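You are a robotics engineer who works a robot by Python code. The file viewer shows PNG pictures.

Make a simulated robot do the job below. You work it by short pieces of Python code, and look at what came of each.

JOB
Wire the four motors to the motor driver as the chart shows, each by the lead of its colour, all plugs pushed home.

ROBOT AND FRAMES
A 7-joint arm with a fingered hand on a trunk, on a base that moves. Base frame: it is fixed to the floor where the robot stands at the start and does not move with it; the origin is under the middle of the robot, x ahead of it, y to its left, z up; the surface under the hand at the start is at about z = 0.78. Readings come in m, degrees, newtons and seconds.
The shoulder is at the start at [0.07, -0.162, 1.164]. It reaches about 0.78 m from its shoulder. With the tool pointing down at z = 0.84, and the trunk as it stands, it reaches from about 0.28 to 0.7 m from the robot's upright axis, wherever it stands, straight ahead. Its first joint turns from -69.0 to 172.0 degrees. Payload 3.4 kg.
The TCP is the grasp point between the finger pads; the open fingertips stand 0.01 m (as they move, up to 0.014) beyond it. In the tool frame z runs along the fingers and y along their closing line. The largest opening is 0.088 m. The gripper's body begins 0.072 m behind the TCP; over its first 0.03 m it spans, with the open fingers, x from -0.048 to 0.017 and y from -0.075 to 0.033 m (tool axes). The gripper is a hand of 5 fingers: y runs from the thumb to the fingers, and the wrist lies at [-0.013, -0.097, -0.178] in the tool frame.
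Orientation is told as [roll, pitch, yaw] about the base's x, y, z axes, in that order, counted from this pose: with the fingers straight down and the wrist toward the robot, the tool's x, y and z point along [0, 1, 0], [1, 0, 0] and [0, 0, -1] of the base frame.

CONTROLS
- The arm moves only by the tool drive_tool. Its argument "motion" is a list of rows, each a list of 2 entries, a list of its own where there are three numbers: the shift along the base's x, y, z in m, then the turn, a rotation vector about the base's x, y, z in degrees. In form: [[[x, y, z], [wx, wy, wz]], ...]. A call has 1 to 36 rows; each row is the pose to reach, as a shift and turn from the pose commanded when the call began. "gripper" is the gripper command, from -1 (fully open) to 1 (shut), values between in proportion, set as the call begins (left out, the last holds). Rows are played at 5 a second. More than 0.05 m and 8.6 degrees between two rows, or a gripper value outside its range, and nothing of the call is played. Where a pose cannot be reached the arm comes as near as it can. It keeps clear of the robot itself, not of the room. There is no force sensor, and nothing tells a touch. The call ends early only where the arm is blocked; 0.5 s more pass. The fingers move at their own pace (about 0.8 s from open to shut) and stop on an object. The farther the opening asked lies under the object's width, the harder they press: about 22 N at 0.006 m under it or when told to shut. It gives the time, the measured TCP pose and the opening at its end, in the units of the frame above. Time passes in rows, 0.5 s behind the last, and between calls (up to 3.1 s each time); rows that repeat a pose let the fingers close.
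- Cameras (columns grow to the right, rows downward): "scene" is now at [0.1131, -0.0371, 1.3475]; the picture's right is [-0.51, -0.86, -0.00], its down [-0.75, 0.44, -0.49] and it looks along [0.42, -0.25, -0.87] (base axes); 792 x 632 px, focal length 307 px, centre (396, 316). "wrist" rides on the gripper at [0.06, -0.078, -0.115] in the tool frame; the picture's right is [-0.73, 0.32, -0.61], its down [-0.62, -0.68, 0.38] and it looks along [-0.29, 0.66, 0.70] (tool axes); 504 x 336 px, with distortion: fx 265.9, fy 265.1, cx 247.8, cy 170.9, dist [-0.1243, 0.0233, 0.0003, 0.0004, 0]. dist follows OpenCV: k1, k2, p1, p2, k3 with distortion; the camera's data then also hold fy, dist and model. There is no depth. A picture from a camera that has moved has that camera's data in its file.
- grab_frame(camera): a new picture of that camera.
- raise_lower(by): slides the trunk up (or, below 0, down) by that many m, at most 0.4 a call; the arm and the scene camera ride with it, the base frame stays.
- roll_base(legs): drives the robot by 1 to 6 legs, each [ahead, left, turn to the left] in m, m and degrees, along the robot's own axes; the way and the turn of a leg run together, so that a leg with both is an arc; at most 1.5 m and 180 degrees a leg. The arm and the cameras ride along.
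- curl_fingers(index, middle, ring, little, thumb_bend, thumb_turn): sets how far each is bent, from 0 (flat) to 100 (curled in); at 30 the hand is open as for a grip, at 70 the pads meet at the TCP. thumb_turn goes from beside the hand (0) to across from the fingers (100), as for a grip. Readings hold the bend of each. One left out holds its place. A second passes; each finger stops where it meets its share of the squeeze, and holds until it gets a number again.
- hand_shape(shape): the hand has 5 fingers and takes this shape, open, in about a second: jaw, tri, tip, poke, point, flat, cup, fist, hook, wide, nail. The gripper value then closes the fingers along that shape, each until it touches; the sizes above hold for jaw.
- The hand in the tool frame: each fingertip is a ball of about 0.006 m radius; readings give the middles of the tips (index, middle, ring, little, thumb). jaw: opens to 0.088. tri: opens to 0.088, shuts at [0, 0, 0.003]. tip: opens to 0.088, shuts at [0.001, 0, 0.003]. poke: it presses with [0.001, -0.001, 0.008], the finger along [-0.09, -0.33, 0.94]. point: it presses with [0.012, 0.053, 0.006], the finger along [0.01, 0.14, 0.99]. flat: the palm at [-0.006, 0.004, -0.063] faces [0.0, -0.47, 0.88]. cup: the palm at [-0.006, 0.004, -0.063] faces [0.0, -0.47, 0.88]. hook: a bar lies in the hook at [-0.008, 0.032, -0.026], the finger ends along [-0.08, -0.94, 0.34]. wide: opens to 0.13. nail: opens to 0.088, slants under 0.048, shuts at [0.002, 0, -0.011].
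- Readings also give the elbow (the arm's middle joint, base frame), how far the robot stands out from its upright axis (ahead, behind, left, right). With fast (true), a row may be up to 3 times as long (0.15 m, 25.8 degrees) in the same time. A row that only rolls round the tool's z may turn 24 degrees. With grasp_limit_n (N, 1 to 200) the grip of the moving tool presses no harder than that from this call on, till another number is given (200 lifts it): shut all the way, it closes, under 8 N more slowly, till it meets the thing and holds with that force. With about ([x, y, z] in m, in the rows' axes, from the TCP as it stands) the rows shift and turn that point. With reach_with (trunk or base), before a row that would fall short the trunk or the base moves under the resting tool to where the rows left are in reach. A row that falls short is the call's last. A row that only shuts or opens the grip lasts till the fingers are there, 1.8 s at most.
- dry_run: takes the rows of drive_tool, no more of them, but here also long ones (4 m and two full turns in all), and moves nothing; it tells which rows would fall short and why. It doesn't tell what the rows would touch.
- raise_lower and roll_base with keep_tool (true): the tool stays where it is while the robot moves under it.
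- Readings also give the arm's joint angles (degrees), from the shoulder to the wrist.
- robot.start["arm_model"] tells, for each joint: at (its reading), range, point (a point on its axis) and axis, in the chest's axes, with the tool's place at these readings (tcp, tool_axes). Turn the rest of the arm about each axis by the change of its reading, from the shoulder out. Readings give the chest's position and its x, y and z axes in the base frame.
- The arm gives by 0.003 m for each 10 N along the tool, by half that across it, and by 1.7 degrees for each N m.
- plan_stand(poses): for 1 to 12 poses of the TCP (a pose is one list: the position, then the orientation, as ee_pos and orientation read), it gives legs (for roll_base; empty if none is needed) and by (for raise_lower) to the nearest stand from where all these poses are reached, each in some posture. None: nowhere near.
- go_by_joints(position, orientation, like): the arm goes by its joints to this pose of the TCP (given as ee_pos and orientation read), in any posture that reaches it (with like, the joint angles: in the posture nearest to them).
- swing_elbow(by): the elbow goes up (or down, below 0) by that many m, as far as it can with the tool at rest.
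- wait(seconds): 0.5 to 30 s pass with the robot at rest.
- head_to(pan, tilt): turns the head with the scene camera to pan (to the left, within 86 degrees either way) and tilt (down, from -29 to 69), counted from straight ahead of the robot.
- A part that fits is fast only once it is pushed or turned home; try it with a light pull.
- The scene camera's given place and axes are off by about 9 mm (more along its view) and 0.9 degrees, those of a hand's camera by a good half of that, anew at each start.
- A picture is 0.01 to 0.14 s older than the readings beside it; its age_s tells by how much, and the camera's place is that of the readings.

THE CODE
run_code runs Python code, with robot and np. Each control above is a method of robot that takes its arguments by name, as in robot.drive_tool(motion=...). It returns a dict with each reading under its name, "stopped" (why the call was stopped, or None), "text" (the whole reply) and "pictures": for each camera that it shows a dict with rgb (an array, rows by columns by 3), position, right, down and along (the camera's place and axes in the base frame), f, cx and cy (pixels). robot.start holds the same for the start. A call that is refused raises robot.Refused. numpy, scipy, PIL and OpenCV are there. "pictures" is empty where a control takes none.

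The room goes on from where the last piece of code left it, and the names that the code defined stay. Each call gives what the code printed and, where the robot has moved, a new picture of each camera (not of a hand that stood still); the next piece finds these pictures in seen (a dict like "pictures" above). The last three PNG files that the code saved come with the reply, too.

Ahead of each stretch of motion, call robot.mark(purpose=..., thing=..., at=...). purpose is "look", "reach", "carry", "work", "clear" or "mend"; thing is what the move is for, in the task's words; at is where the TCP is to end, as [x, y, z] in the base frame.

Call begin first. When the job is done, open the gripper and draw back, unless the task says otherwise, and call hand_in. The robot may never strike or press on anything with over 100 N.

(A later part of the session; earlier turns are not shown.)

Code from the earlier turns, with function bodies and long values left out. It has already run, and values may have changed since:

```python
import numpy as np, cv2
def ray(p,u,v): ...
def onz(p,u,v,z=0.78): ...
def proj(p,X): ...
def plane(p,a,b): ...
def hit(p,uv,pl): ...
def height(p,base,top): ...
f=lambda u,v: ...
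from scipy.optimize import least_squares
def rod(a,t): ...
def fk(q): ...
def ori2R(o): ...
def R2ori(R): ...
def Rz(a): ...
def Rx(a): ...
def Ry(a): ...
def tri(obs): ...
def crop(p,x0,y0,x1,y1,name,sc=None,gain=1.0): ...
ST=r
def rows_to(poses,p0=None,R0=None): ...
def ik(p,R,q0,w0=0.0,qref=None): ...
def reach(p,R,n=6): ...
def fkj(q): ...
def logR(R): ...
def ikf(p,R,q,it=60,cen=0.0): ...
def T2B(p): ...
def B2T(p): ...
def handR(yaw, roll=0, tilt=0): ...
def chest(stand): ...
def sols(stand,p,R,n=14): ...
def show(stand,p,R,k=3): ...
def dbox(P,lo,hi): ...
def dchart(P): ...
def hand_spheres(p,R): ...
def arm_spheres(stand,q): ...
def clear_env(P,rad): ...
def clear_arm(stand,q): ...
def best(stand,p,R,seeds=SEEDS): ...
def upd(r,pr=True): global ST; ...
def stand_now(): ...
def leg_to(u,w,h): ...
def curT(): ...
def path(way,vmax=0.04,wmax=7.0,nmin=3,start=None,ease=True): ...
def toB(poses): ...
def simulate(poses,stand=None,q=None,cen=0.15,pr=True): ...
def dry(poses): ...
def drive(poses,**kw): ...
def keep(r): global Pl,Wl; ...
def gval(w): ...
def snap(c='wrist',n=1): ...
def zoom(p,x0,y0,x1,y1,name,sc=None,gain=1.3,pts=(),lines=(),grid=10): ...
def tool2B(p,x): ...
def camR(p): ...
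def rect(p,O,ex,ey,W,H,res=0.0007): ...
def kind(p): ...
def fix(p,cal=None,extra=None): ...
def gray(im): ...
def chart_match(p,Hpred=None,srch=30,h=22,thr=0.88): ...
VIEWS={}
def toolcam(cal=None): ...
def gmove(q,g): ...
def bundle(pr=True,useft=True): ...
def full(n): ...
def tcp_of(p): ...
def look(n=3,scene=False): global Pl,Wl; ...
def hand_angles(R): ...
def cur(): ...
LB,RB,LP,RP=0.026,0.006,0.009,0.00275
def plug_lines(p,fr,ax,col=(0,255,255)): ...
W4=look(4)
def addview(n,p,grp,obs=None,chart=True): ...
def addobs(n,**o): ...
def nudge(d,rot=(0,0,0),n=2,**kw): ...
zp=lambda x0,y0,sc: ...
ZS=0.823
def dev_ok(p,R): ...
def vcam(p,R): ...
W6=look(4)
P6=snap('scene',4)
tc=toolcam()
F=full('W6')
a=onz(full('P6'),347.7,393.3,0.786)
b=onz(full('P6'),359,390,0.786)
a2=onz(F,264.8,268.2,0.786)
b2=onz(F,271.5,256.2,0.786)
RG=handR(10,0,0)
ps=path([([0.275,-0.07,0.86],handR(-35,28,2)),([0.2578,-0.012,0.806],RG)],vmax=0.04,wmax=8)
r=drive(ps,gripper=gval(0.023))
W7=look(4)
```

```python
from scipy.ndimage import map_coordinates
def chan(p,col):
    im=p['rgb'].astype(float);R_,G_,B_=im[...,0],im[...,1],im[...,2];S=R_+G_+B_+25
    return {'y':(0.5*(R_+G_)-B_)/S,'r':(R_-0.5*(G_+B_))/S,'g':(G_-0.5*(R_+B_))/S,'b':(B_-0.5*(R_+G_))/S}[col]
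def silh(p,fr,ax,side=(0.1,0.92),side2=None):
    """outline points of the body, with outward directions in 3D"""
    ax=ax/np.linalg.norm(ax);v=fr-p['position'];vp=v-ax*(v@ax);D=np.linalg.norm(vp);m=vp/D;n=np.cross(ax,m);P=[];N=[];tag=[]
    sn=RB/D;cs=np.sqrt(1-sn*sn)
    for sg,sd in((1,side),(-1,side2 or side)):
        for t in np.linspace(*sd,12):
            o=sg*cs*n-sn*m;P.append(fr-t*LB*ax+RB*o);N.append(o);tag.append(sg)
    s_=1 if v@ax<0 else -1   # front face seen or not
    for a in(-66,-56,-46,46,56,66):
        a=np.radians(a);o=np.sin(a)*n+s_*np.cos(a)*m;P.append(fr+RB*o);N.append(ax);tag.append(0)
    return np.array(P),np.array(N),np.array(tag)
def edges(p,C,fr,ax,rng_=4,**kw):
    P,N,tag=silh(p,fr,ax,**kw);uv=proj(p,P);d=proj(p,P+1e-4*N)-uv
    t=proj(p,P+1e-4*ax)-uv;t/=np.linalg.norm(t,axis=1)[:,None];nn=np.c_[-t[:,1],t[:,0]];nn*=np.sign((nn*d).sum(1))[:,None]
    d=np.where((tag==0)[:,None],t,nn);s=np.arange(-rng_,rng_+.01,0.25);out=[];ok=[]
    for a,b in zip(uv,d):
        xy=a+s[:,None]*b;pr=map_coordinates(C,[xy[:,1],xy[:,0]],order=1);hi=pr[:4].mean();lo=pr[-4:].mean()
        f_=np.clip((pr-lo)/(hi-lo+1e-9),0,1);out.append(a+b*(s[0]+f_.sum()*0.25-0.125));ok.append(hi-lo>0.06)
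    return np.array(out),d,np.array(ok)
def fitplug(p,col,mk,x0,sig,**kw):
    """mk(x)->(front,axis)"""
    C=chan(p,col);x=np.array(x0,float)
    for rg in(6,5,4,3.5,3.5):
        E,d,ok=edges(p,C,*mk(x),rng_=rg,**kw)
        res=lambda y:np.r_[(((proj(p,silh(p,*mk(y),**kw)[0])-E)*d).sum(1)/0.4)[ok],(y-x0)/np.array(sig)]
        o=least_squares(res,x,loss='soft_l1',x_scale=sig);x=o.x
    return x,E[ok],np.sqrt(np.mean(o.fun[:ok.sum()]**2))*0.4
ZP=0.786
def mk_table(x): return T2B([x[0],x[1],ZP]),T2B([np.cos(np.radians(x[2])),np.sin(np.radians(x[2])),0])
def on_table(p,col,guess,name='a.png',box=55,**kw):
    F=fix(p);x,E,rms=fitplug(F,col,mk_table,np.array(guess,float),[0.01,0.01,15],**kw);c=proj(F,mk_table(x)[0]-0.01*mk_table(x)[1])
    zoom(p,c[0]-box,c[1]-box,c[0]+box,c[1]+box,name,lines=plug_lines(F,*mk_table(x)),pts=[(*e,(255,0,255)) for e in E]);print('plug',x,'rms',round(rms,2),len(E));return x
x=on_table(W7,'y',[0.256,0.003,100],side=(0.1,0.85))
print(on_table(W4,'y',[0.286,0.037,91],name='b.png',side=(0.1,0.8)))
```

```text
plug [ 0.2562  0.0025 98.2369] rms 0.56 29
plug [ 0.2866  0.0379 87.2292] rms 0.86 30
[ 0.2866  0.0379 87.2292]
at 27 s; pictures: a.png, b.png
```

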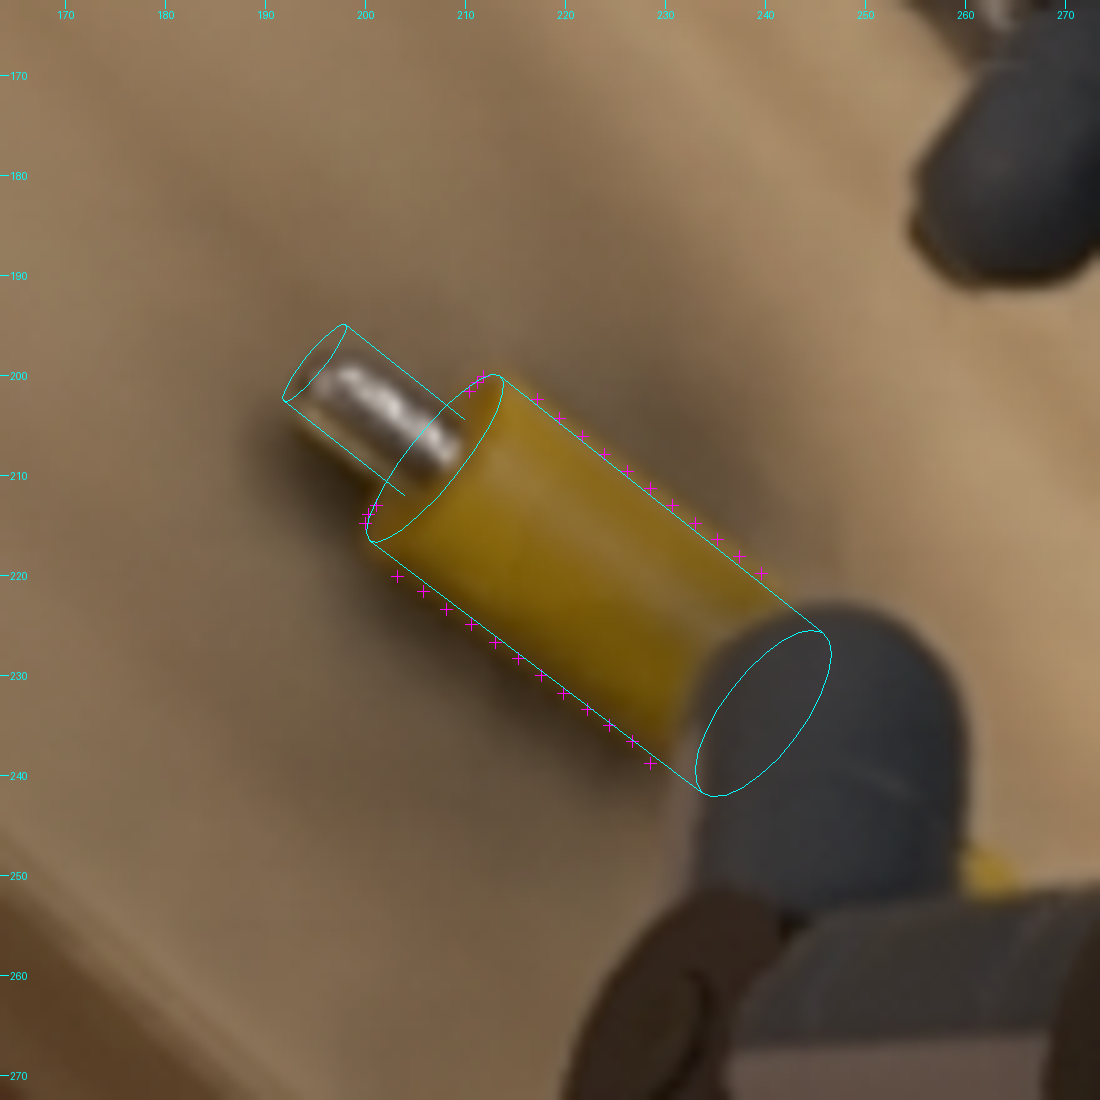

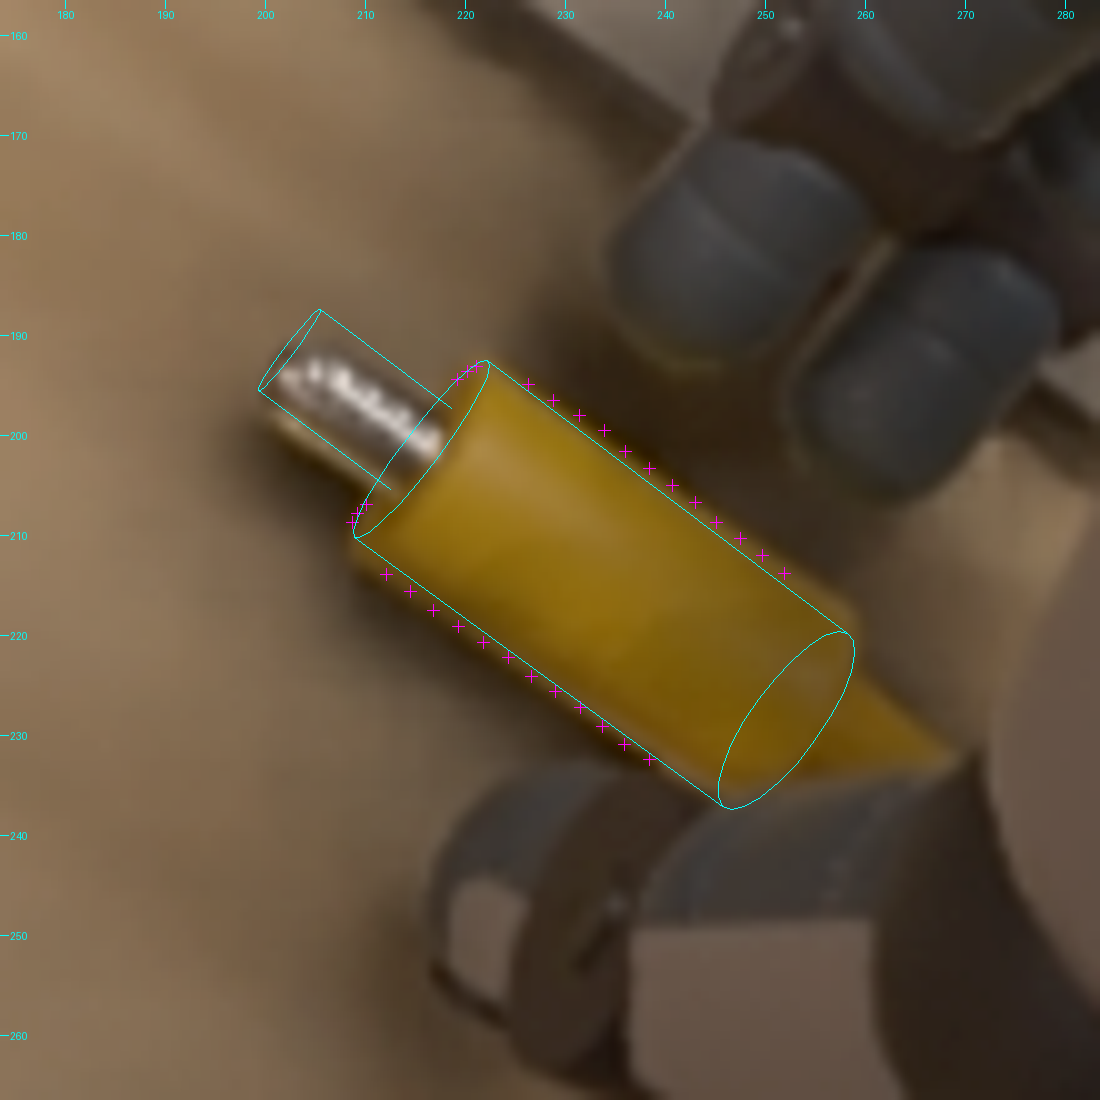

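```python
def fitplug(p,col,mk,x0,sig,**kw):
    C=chan(p,col);x=np.r_[x0,0.5];x0=x.copy();sig=np.r_[sig,1.0]
    for rg in(6,5,4,3.5,3.5):
        E,d,ok=edges(p,C,*mk(x[:-1]),rng_=rg,**kw)
        res=lambda y:np.r_[((((proj(p,silh(p,*mk(y[:-1]),**kw)[0])-E)*d).sum(1)+y[-1])/0.4)[ok],(y-x0)/sig]
        o=least_squares(res,x,loss='soft_l1',x_scale=sig);x=o.x
    print('edge bias %.2f'%x[-1],end=' ')
    return x[:-1],E[ok],np.sqrt(np.mean(o.fun[:ok.sum()]**2))*0.4
print(on_table(W4,'y',[0.286,0.037,91],name='b.png',side=(0.1,0.8)))
x=on_table(W7,'y',[0.256,0.003,100],side=(0.1,0.85))
def grasp_pose(x,back=0.0155,z=0.7745,tilt=0):
    R=handR(x[2]-90,0,tilt);ax=Rz(x[2])@np.array([1.,0,0]);c=np.array([x[0],x[1],z+0.0112])-back*ax
    return c-R@np.array([0.0013,0.0003,-0.0112]),R
G,RG=grasp_pose(x);print(G,curT()[0])
ps=path([(G,RG)],vmax=0.012);r=drive(ps);print(r['fingertips']);W8=look(4);on_table(W8,'y',x,side=(0.05,0.4),side2=(0.05,0.4),name='b.png')
```

```text
edge bias 0.81 plug [ 0.2865  0.0371 88.8323] rms 0.23 30
[ 0.2865  0.0371 88.8323]
edge bias 0.56 plug [ 0.256   0.0019 99.8963] rms 0.12 28
[ 0.2586 -0.0147  0.7745] [ 0.2573 -0.0111  0.8065]
t 28.1 stop None T [ 0.26   -0.0134  0.7744] ori [-0.1, -0.3, 17.2] w 0.0241 q [79.0, 13.0, -124.2, 104.1, -153.9, 66.1, -68.8] elbT [ 0.18  -0.258  1.1  ] base [-0.174, -0.0755, 7.8] chest 1.1732
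[[0.002, 0.0177, -0.0121], [-0.0081, -0.0036, -0.0397], [-0.0216, -0.0062, -0.046], [-0.0304, -0.0069, -0.0515], [0.0012, -0.0176, -0.012]]
tcpT [ 0.2595 -0.0146  0.7749] hand [ 9.85 -0.25 -0.19]
edge bias 0.77 plug [  0.2573   0.0014 101.5568] rms 0.16 30
at 28 s; pictures: scene, wrist, a.png, b.png
```

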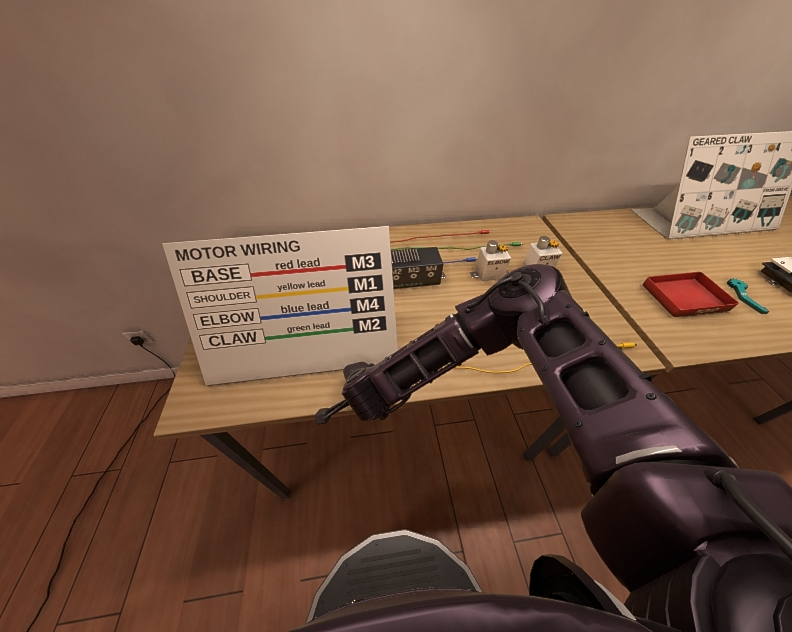

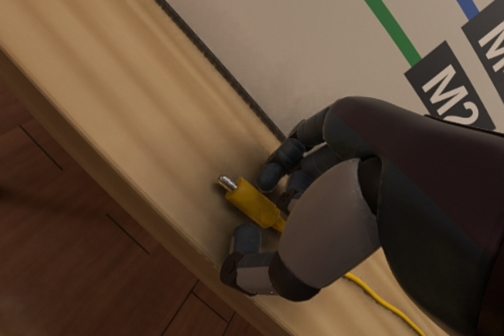

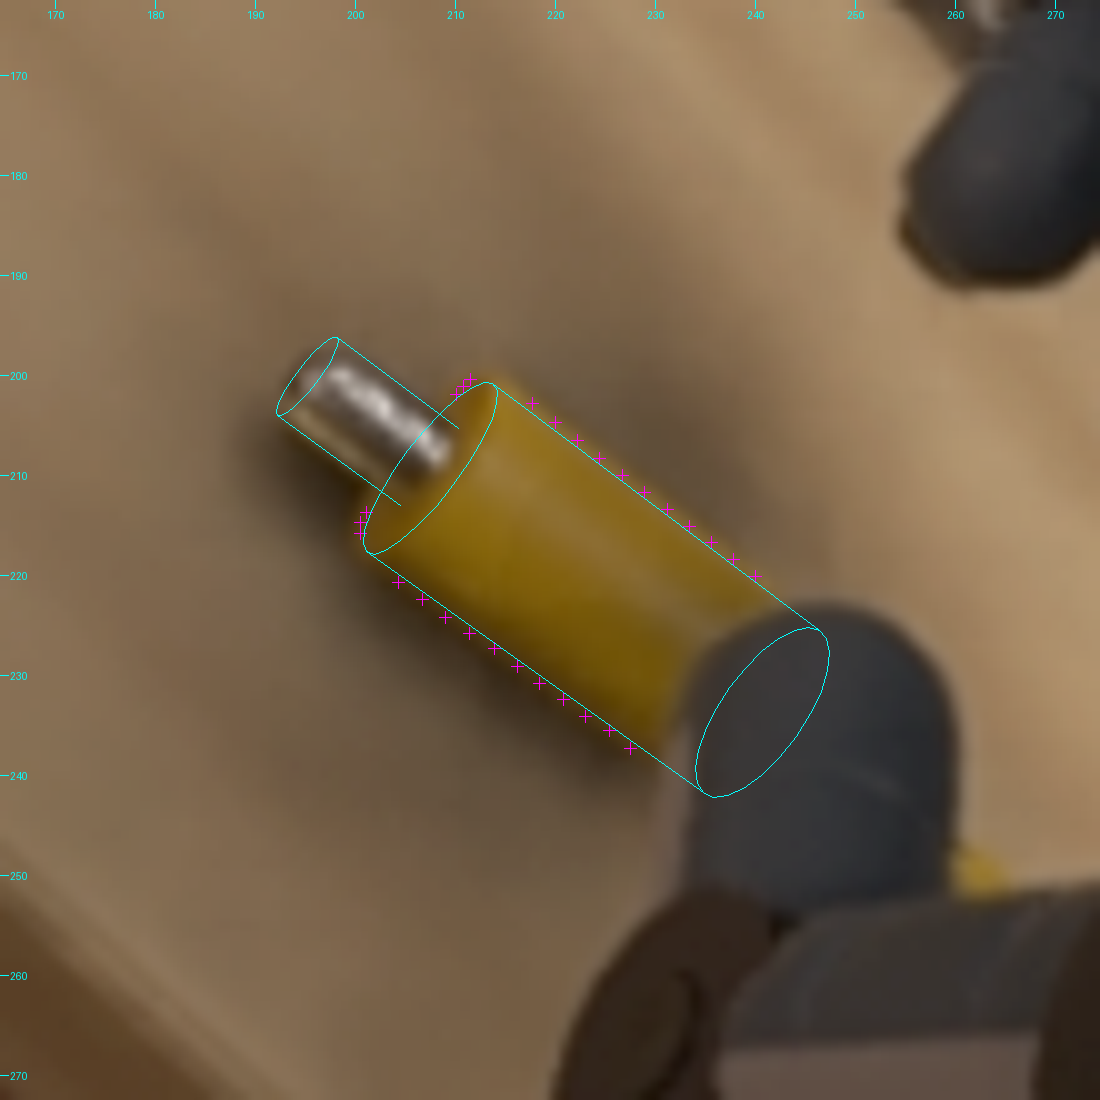

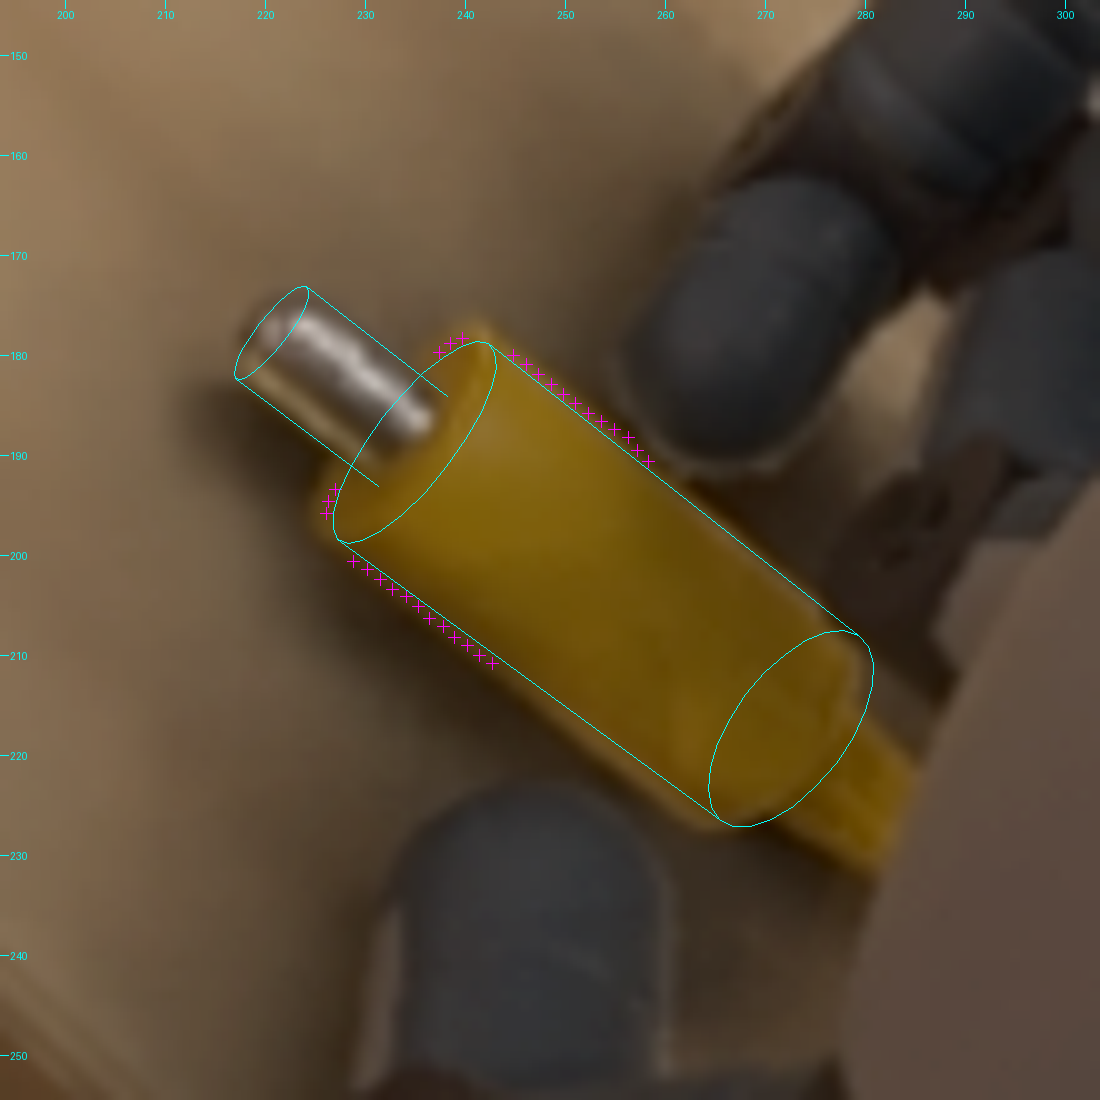

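```python
r=nudge([0,0,0],n=1,gripper=1.0,grasp_limit_n=5);print(r['fingertips'],r['bend'])
W9=look(4)
zoom(W9,200,150,310,260,'a.png',lines=plug_lines(fix(W9),*mk_table([0.2573,0.0014,101])),pts=list(proj(toolcam(),np.array(ST['fingertips']))))
```

```text
t 29.1 stop None T [ 0.26   -0.0137  0.7743] ori [-0.1, -0.4, 17.2] w 0.0142 q [79.0, 13.0, -124.3, 104.2, -154.0, 66.1, -68.8] elbT [ 0.181 -0.257  1.099] base [-0.174, -0.0755, 7.8] chest 1.1731
[[0.0031, 0.0091, -0.0114], [-0.0081, -0.0036, -0.0397], [-0.0216, -0.0062, -0.046], [-0.0304, -0.0069, -0.0515], [0.0021, -0.0166, -0.0122]] [74.0, 93.0, 95.0, 96.0, 50.0, 100.0]
tcpT [ 0.2595 -0.015   0.7748] hand [ 9.82 -0.25 -0.17]
at 29 s; pictures: scene, wrist, a.png
```

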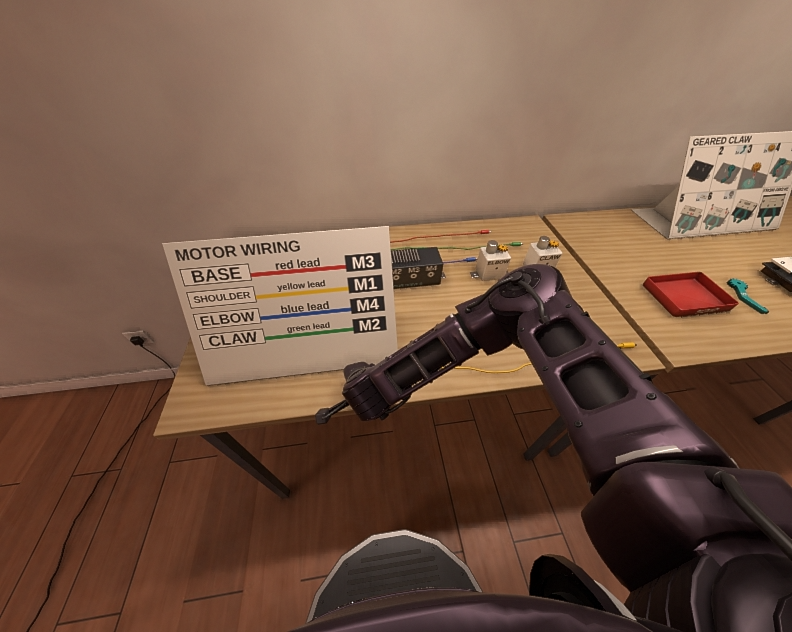

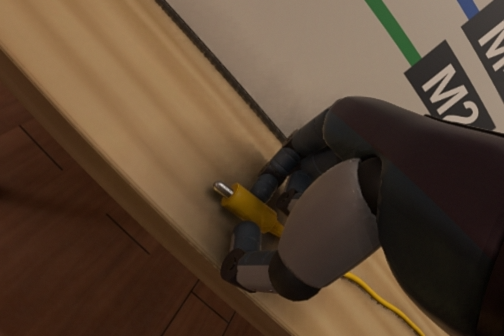

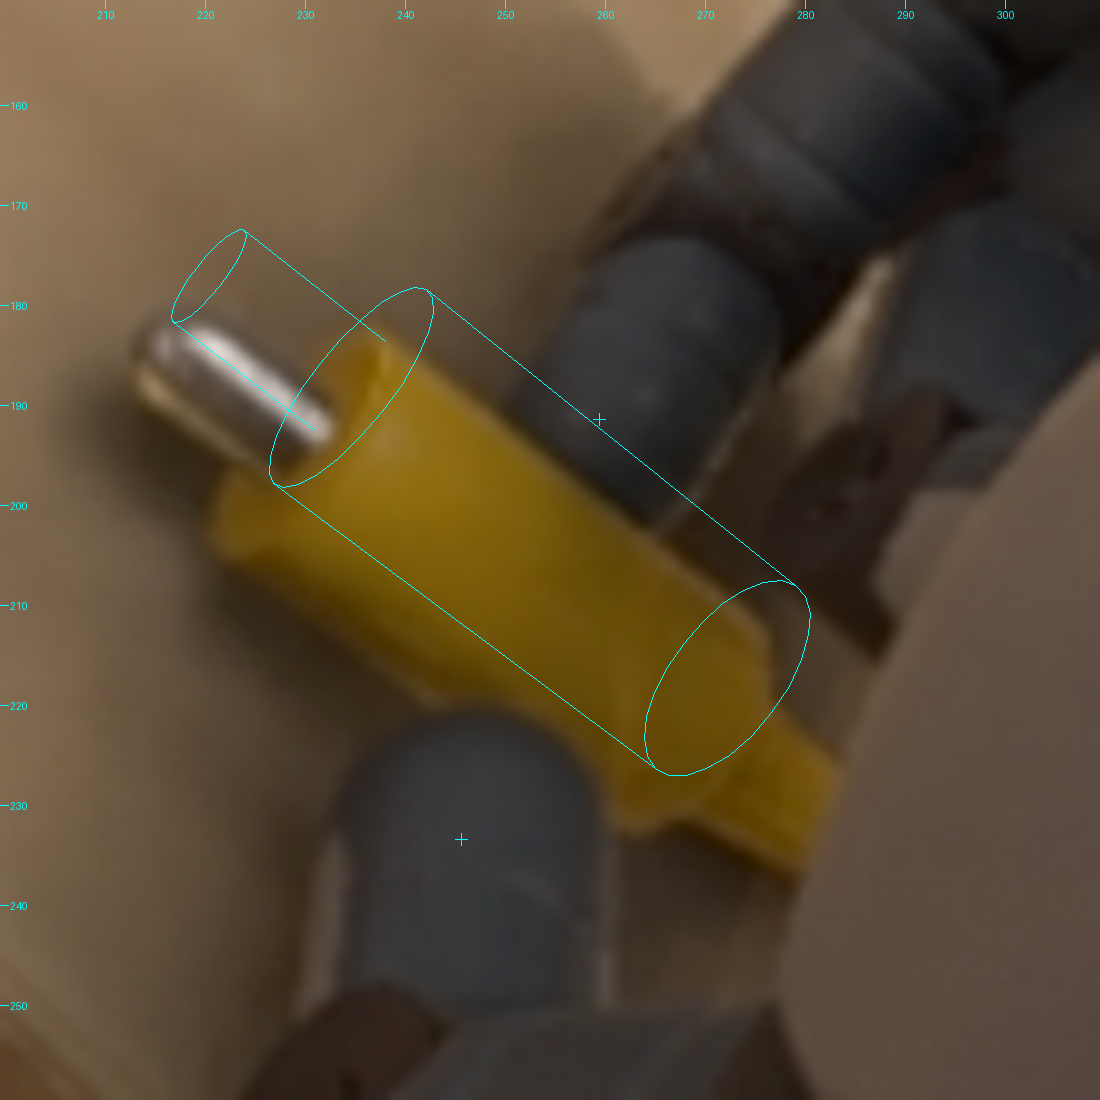

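```python
robot.mark(purpose="carry",thing="yellow lead's plug to M1",at=list(map(float,T2B([0.549,-0.093,ZS]))))
r=nudge([0,0,0.024],n=3);print(r['fingertips'],r['bend'])
W10=look(4)
zoom(W10,200,150,310,260,'a.png',pts=list(proj(toolcam(),np.array(ST['fingertips']))))
```

```text
t 30.3 stop None T [ 0.2599 -0.014   0.7987] ori [-0.1, -0.4, 17.2] w 0.0067 q [82.1, 14.1, -123.0, 107.9, -151.3, 67.8, -69.5] elbT [ 0.183 -0.265  1.114] base [-0.174, -0.0755, 7.8] chest 1.1731
[[0.0032, 0.0069, -0.01], [-0.0071, -0.0033, -0.0455], [-0.0203, -0.0058, -0.051], [-0.0302, -0.0072, -0.0559], [0.0017, -0.0138, -0.0116]] [75.0, 98.0, 99.0, 100.0, 50.0, 100.0]
tcpT [ 0.259  -0.0166  0.7991] hand [ 9.84 -0.25 -0.21]
at 30 s; pictures: scene, wrist, a.png
```

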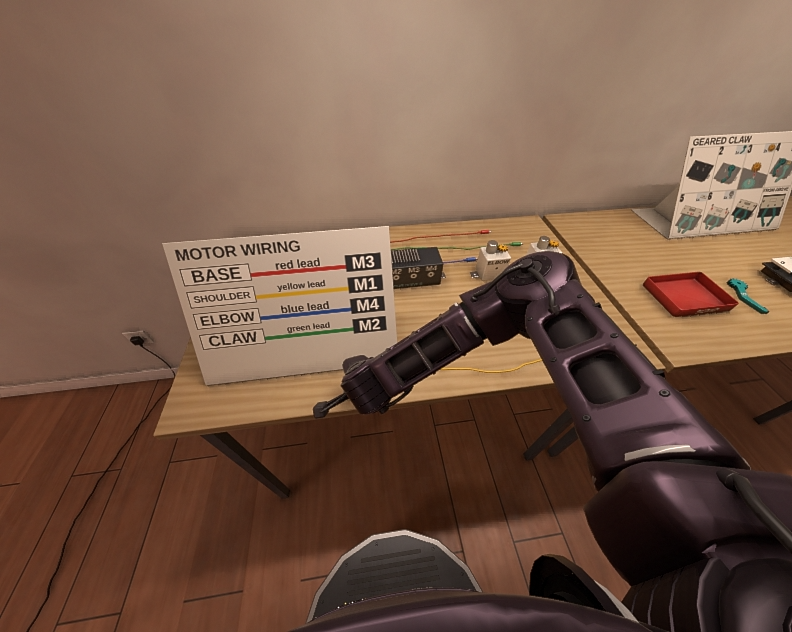

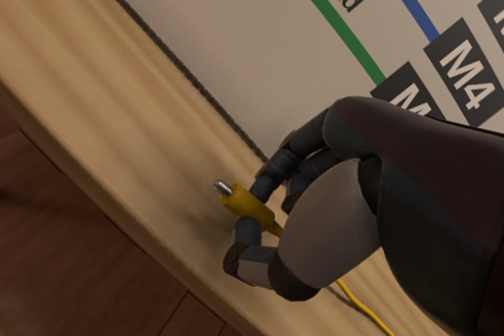

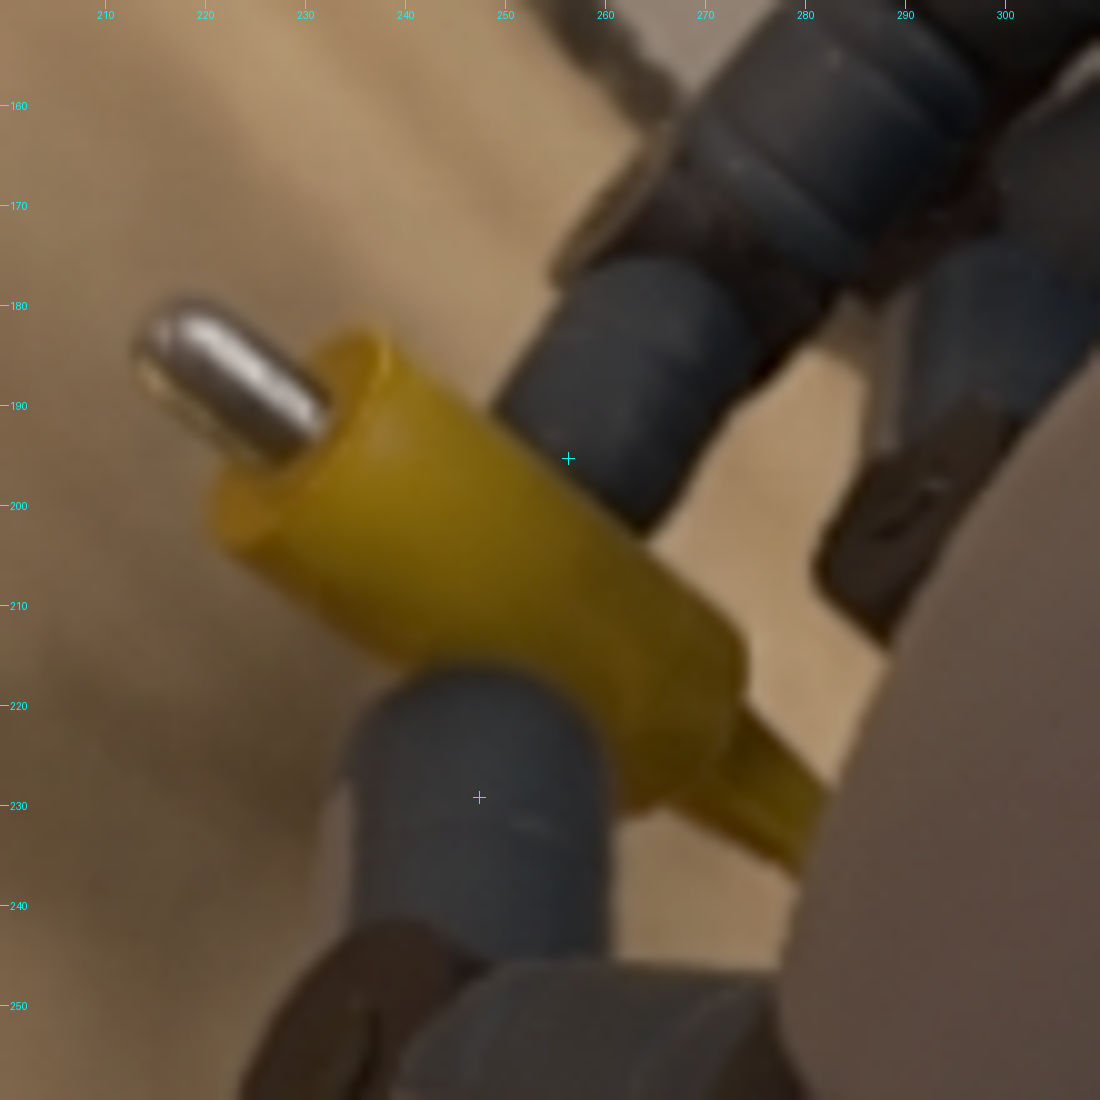

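```python
def mk_hand(x):
    # x: pinch point on the axis (3), front distance, yaw (toward +y), pitch (toward -z)
    ax=np.array([np.cos(np.radians(x[4]))*np.cos(np.radians(x[5])),np.sin(np.radians(x[4]))*np.cos(np.radians(x[5])),np.sin(-np.radians(x[5]))])
    return np.array(x[:3])+x[3]*ax,ax
def in_hand(p,col,x0=None,name='a.png',sig=None,**kw):
    ft=np.array(p['st']['fingertips']);mid=(ft[0]+ft[4])/2
    x0=np.r_[mid,0.015,0,0] if x0 is None else np.r_[mid,x0[3:]]
    tc=toolcam();tc['rgb']=p['rgb']
    kw=dict(dict(side=(0.05,0.95),side2=(0.05,0.42)),**kw)
    x,E,rms=fitplug(tc,col,mk_hand,x0,sig or [0.0002,0.001,0.001,0.004,10,10],**kw)
    print('hand',(x[:4]*1000).round(1),x[4:].round(1),'mid',(mid*1000).round(1),'rms',round(rms,2),'tip',((mk_hand(x)[0]+LP*mk_hand(x)[1])*1000).round(1))
    if name:zoom(p,195,150,305,260,name,lines=plug_lines(tc,*mk_hand(x)),pts=[(*e,(255,0,255)) for e in E])
    return x
h0=in_hand(W10,'y')
r=upd(robot.wait(seconds=2));print(r['fingertips']);W11=look(4);h1=in_hand(W11,'y',name='b.png')
```

```text
edge bias -0.50 hand [  2.5  -1.8 -11.2  20.7] [-25.4  23.5] mid [  2.4  -3.4 -10.8] rms 0.8 tip [ 27.1 -13.5 -23.1]
t 32.3 stop None T [ 0.2599 -0.014   0.7986] ori [-0.1, -0.4, 17.2] w 0.0067 q [82.1, 14.1, -123.1, 107.9, -151.3, 67.7, -69.5] elbT [ 0.183 -0.265  1.114] base [-0.174, -0.0755, 7.8] chest 1.1731
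[[0.0032, 0.0069, -0.01], [-0.0072, -0.0026, -0.0482], [-0.0216, -0.006, -0.0524], [-0.0311, -0.0068, -0.0571], [0.0017, -0.0138, -0.0116]]
tcpT [ 0.259  -0.0166  0.799 ] hand [ 9.87 -0.24 -0.23]
edge bias -0.50 hand [  2.5  -1.8 -11.2  20.6] [-25.   23.3] mid [  2.4  -3.4 -10.8] rms 0.74 tip [ 27.1 -13.3 -22.9]
at 32 s; pictures: scene, wrist, a.png, b.png
```

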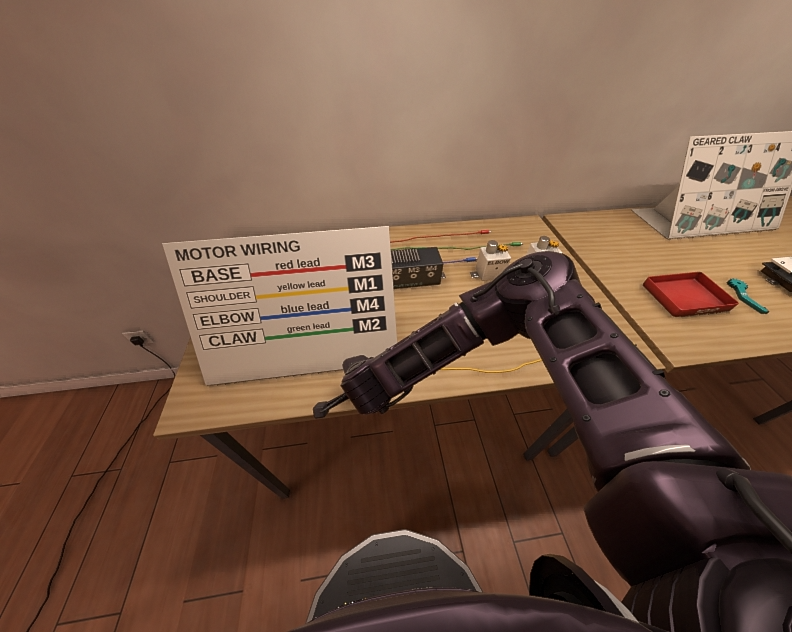

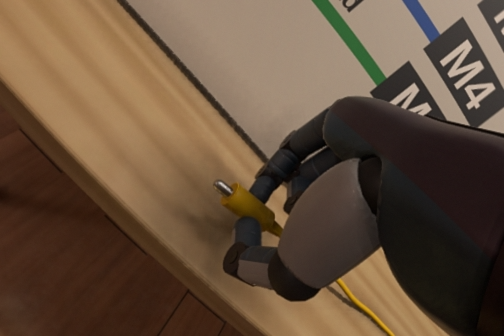

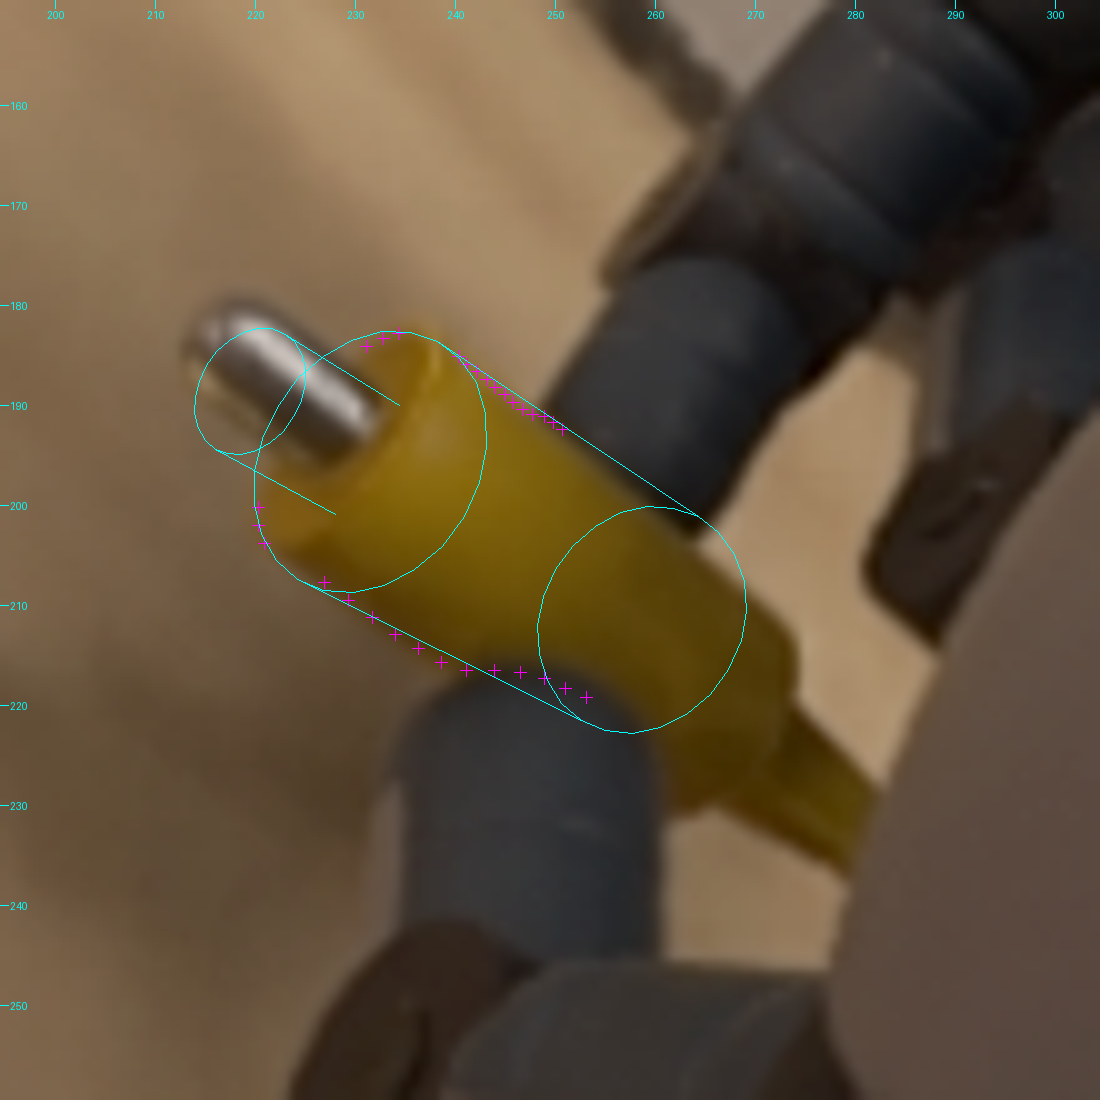

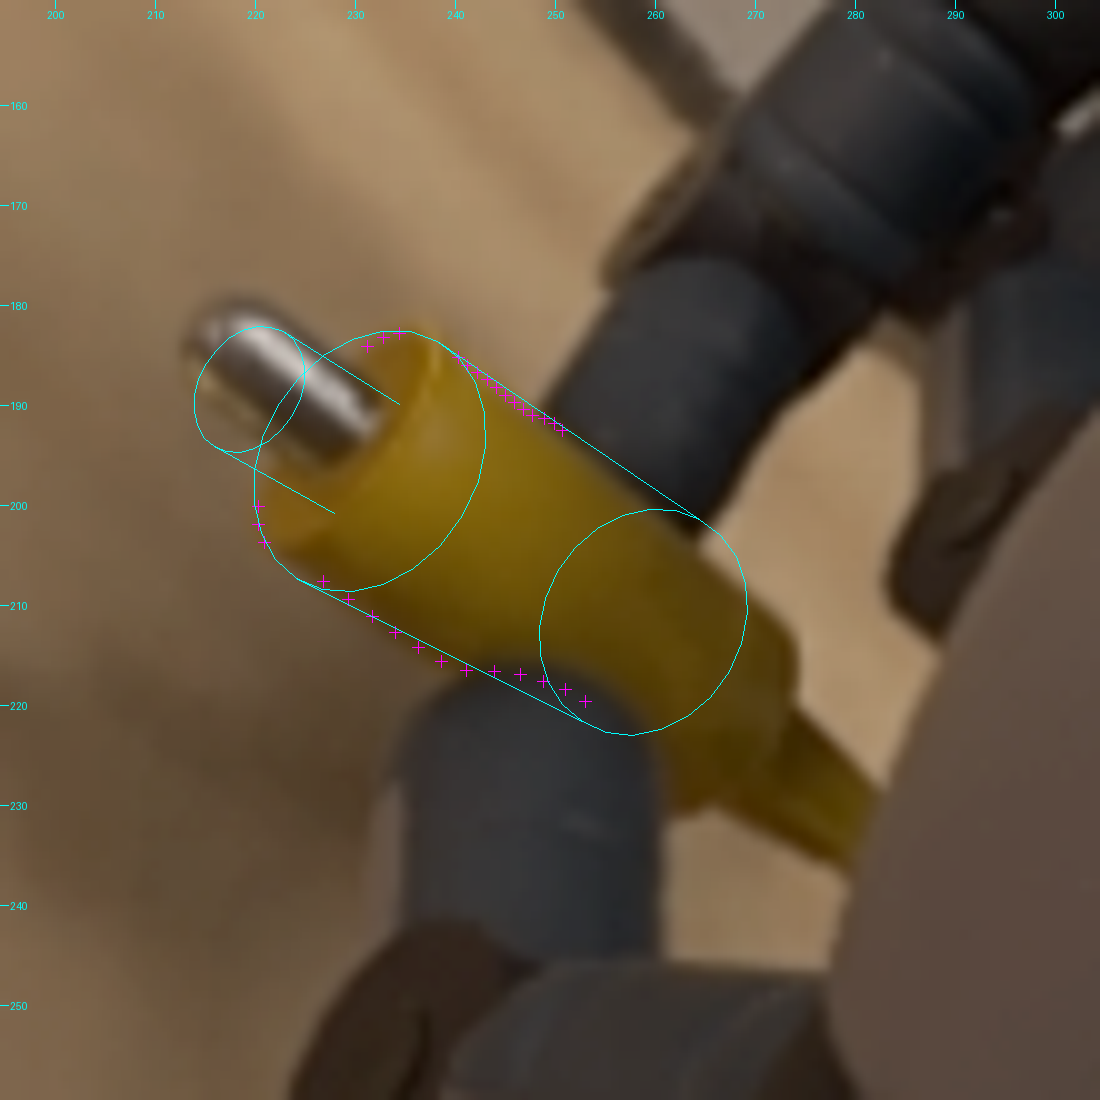

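```python
def silh(p,fr,ax,side=(0.1,0.92),side2=None,rear=(),front=(-66,-56,-46,46,56,66)):
    ax=ax/np.linalg.norm(ax);v=fr-p['position'];vp=v-ax*(v@ax);D=np.linalg.norm(vp);m=vp/D;n=np.cross(ax,m);P=[];N=[];tag=[]
    sn=RB/D;cs=np.sqrt(1-sn*sn)
    for sg,sd in((1,side),(-1,side2 or side)):
        for t in np.linspace(*sd,12):
            o=sg*cs*n-sn*m;P.append(fr-t*LB*ax+RB*o);N.append(ax);tag.append((sg,o))
    s_=1 if v@ax<0 else -1
    for a in front:
        a=np.radians(a);o=np.sin(a)*n+s_*np.cos(a)*m;P.append(fr+RB*o);N.append(np.cross(ax,o));tag.append((0,o*0.3+ax))
    s_=-1 if (v-LB*ax)@ax<0 else 1
    for a in rear:
        a=np.radians(a);o=np.sin(a)*n+s_*np.cos(a)*m;P.append(fr-LB*ax+RB*o);N.append(np.cross(ax,o));tag.append((0,o*0.3-ax))
    return np.array(P),np.array(N),np.array([t[1] for t in tag])
def edges(p,C,fr,ax,rng_=4,**kw):
    P,Tn,O=silh(p,fr,ax,**kw);uv=proj(p,P);d=proj(p,P+1e-4*O)-uv
    t=proj(p,P+1e-4*Tn)-uv;t/=np.linalg.norm(t,axis=1)[:,None];nn=np.c_[-t[:,1],t[:,0]];d=nn*np.sign((nn*d).sum(1))[:,None]
    s=np.arange(-rng_,rng_+.01,0.25);out=[];ok=[]
    for a,b in zip(uv,d):
        xy=a+s[:,None]*b;pr=map_coordinates(C,[xy[:,1],xy[:,0]],order=1);hi=pr[:4].mean();lo=pr[-4:].mean()
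        f_=np.clip((pr-lo)/(hi-lo+1e-9),0,1);out.append(a+b*(s[0]+f_.sum()*0.25-0.125));ok.append(hi-lo>0.06)
    return np.array(out),d,np.array(ok)
def fitplug(p,col,mk,x0,sig,tip=None,bsig=0.3,**kw):
    C=chan(p,col);x=np.r_[x0,0.4];x0=x.copy();sig=np.r_[sig,bsig]
    for rg in(6,5,4,3.5,3,3):
        E,d,ok=edges(p,C,*mk(x[:-1]),rng_=rg,**kw)
        def res(y):
            fr,ax=mk(y[:-1]);o=[((((proj(p,silh(p,fr,ax,**kw)[0])-E)*d).sum(1)+y[-1])/0.5)[ok],(y-x0)/sig]
            if tip is not None:o.append((proj(p,fr+LP*ax)-tip)/0.4)
            return np.concatenate(o)
        o=least_squares(res,x,loss='soft_l1',x_scale=sig);x=o.x
    print('edge bias %.2f'%x[-1],end=' ')
    return x[:-1],E[ok],np.sqrt(np.mean(o.fun[:ok.sum()]**2))*0.5
# reference: the plug on the table before closing, in the tool frame
KW=dict(side=(0.05,0.40),side2=(0.05,0.95),rear=(-62,-55,-48,-41))
for LBt in (0.025,0.0255,0.026):
    LB=LBt;print(LB)
    p,R=tcp_of(W8);fr,ax=mk_table([0.2573,0.0014,101]);print('  truth',(R.T@(fr-p)*1000).round(1),R.T@ax)
    tc=toolcam();tc['rgb']=W8['rgb']
    x,E,rms=fitplug(tc,'y',mk_hand,np.array([0.002,0,-0.011,0.014,0,0]),[0.0002,0.002,0.0003,0.004,10,10],side=(0.05,0.9),side2=(0.05,0.95),rear=(-62,-55,-48,-41,45,52,59));print(x,rms)
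    h1=in_hand(W11,'y',name='b.png',**KW)
```

```text
0.025
  truth [ 16.1   0.7 -11.1] [ 0.9998 -0.0201 -0.0033]
edge bias 0.32 [ 0.002   0.0006 -0.0111  0.0146  0.0215  1.4586] 0.32712225427034625
edge bias 0.30 hand [  2.5  -3.2 -10.8  15.6] [-3.8  5.8] mid [  2.4  -3.4 -10.8] rms 0.18 tip [ 26.9  -4.9 -13.3]
0.0255
  truth [ 16.1   0.7 -11.1] [ 0.9998 -0.0201 -0.0033]
edge bias 0.29 [ 0.002   0.0006 -0.011   0.0148 -1.8856  3.8905] 0.31777172946345744
edge bias 0.26 hand [  2.5  -3.1 -10.7  15.8] [-5.7  8.2] mid [  2.4  -3.4 -10.8] rms 0.17 tip [ 26.9  -5.6 -14.2]
0.026
  truth [ 16.1   0.7 -11.1] [ 0.9998 -0.0201 -0.0033]
edge bias 0.27 [ 0.002   0.0005 -0.011   0.015  -3.7628  6.3072] 0.30981336682922894
edge bias 0.23 hand [  2.5  -3.1 -10.6  16. ] [-7.4 10.2] mid [  2.4  -3.4 -10.8] rms 0.17 tip [ 26.9  -6.2 -15.1]
at 32 s; pictures: b.png
```

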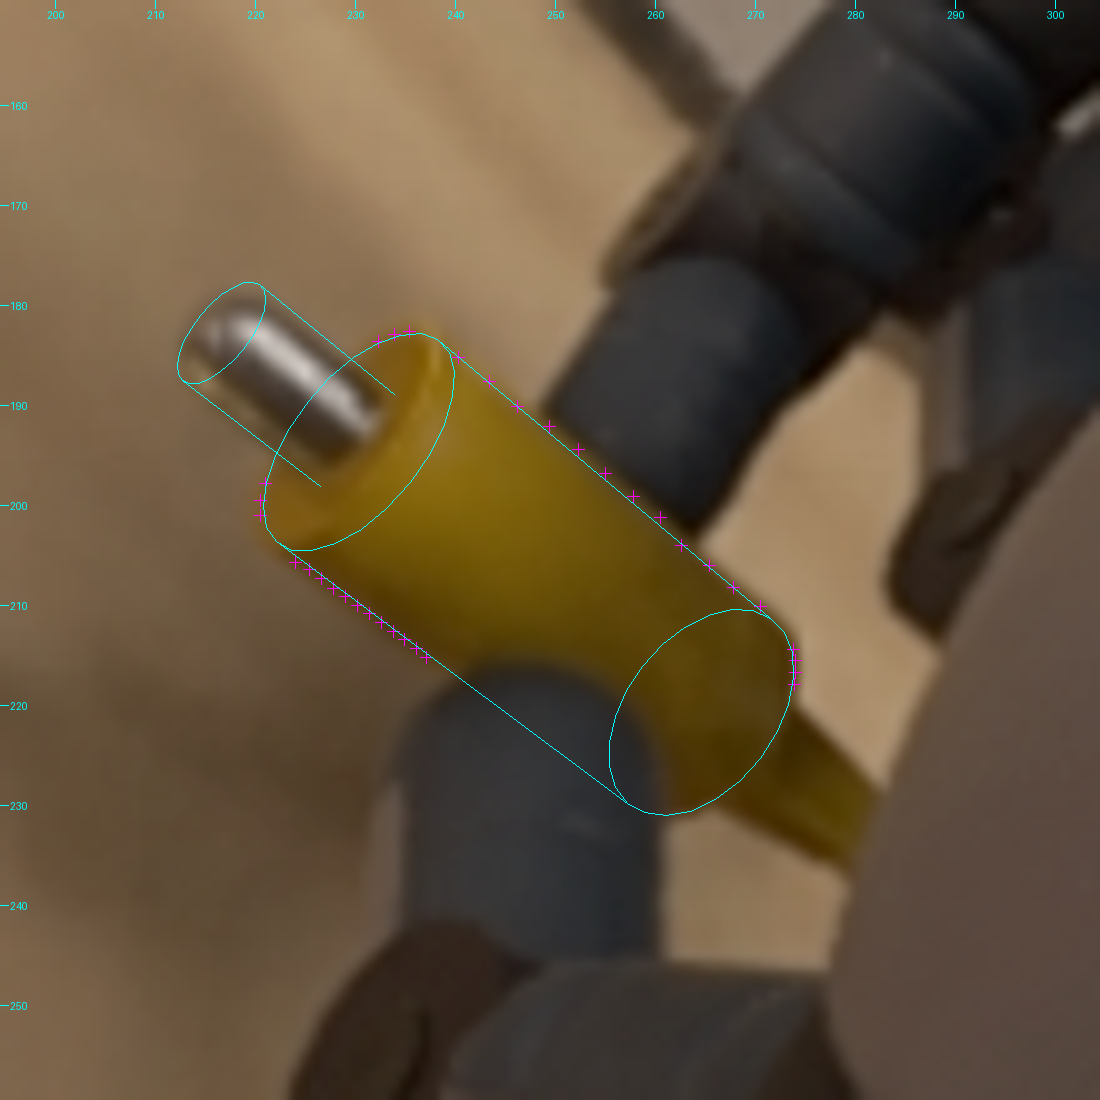

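```python
LB=0.0248;LP=0.0085
r=nudge([0.004,-0.008,0.012],n=3,gripper=1.0,grasp_limit_n=12);print(r['fingertips'],r['bend'])
W12=look(4);h1=in_hand(W12,'y',**KW)
```

```text
t 33.3 stop None T [ 0.2634 -0.0208  0.8104] ori [-0.1, -0.3, 17.3] w 0.004 q [83.9, 15.6, -122.7, 109.4, -150.0, 67.4, -70.4] elbT [ 0.183 -0.272  1.125] base [-0.174, -0.0755, 7.8] chest 1.1731
[[0.0037, 0.0056, -0.0097], [-0.0063, -0.0019, -0.0495], [-0.0204, -0.0045, -0.0549], [-0.031, -0.0047, -0.0589], [0.001, -0.0141, -0.0113]] [75.0, 100.0, 100.0, 100.0, 50.0, 100.0]
tcpT [ 0.2625 -0.0239  0.8099] hand [ 9.87 -0.15 -0.12]
edge bias 0.27 hand [  2.4  -3.4 -10.7  15.4] [-9.2  4.9] mid [  2.4  -4.2 -10.5] rms 0.23 tip [ 25.9  -7.2 -12.7]
at 33 s; pictures: scene, wrist, a.png
```

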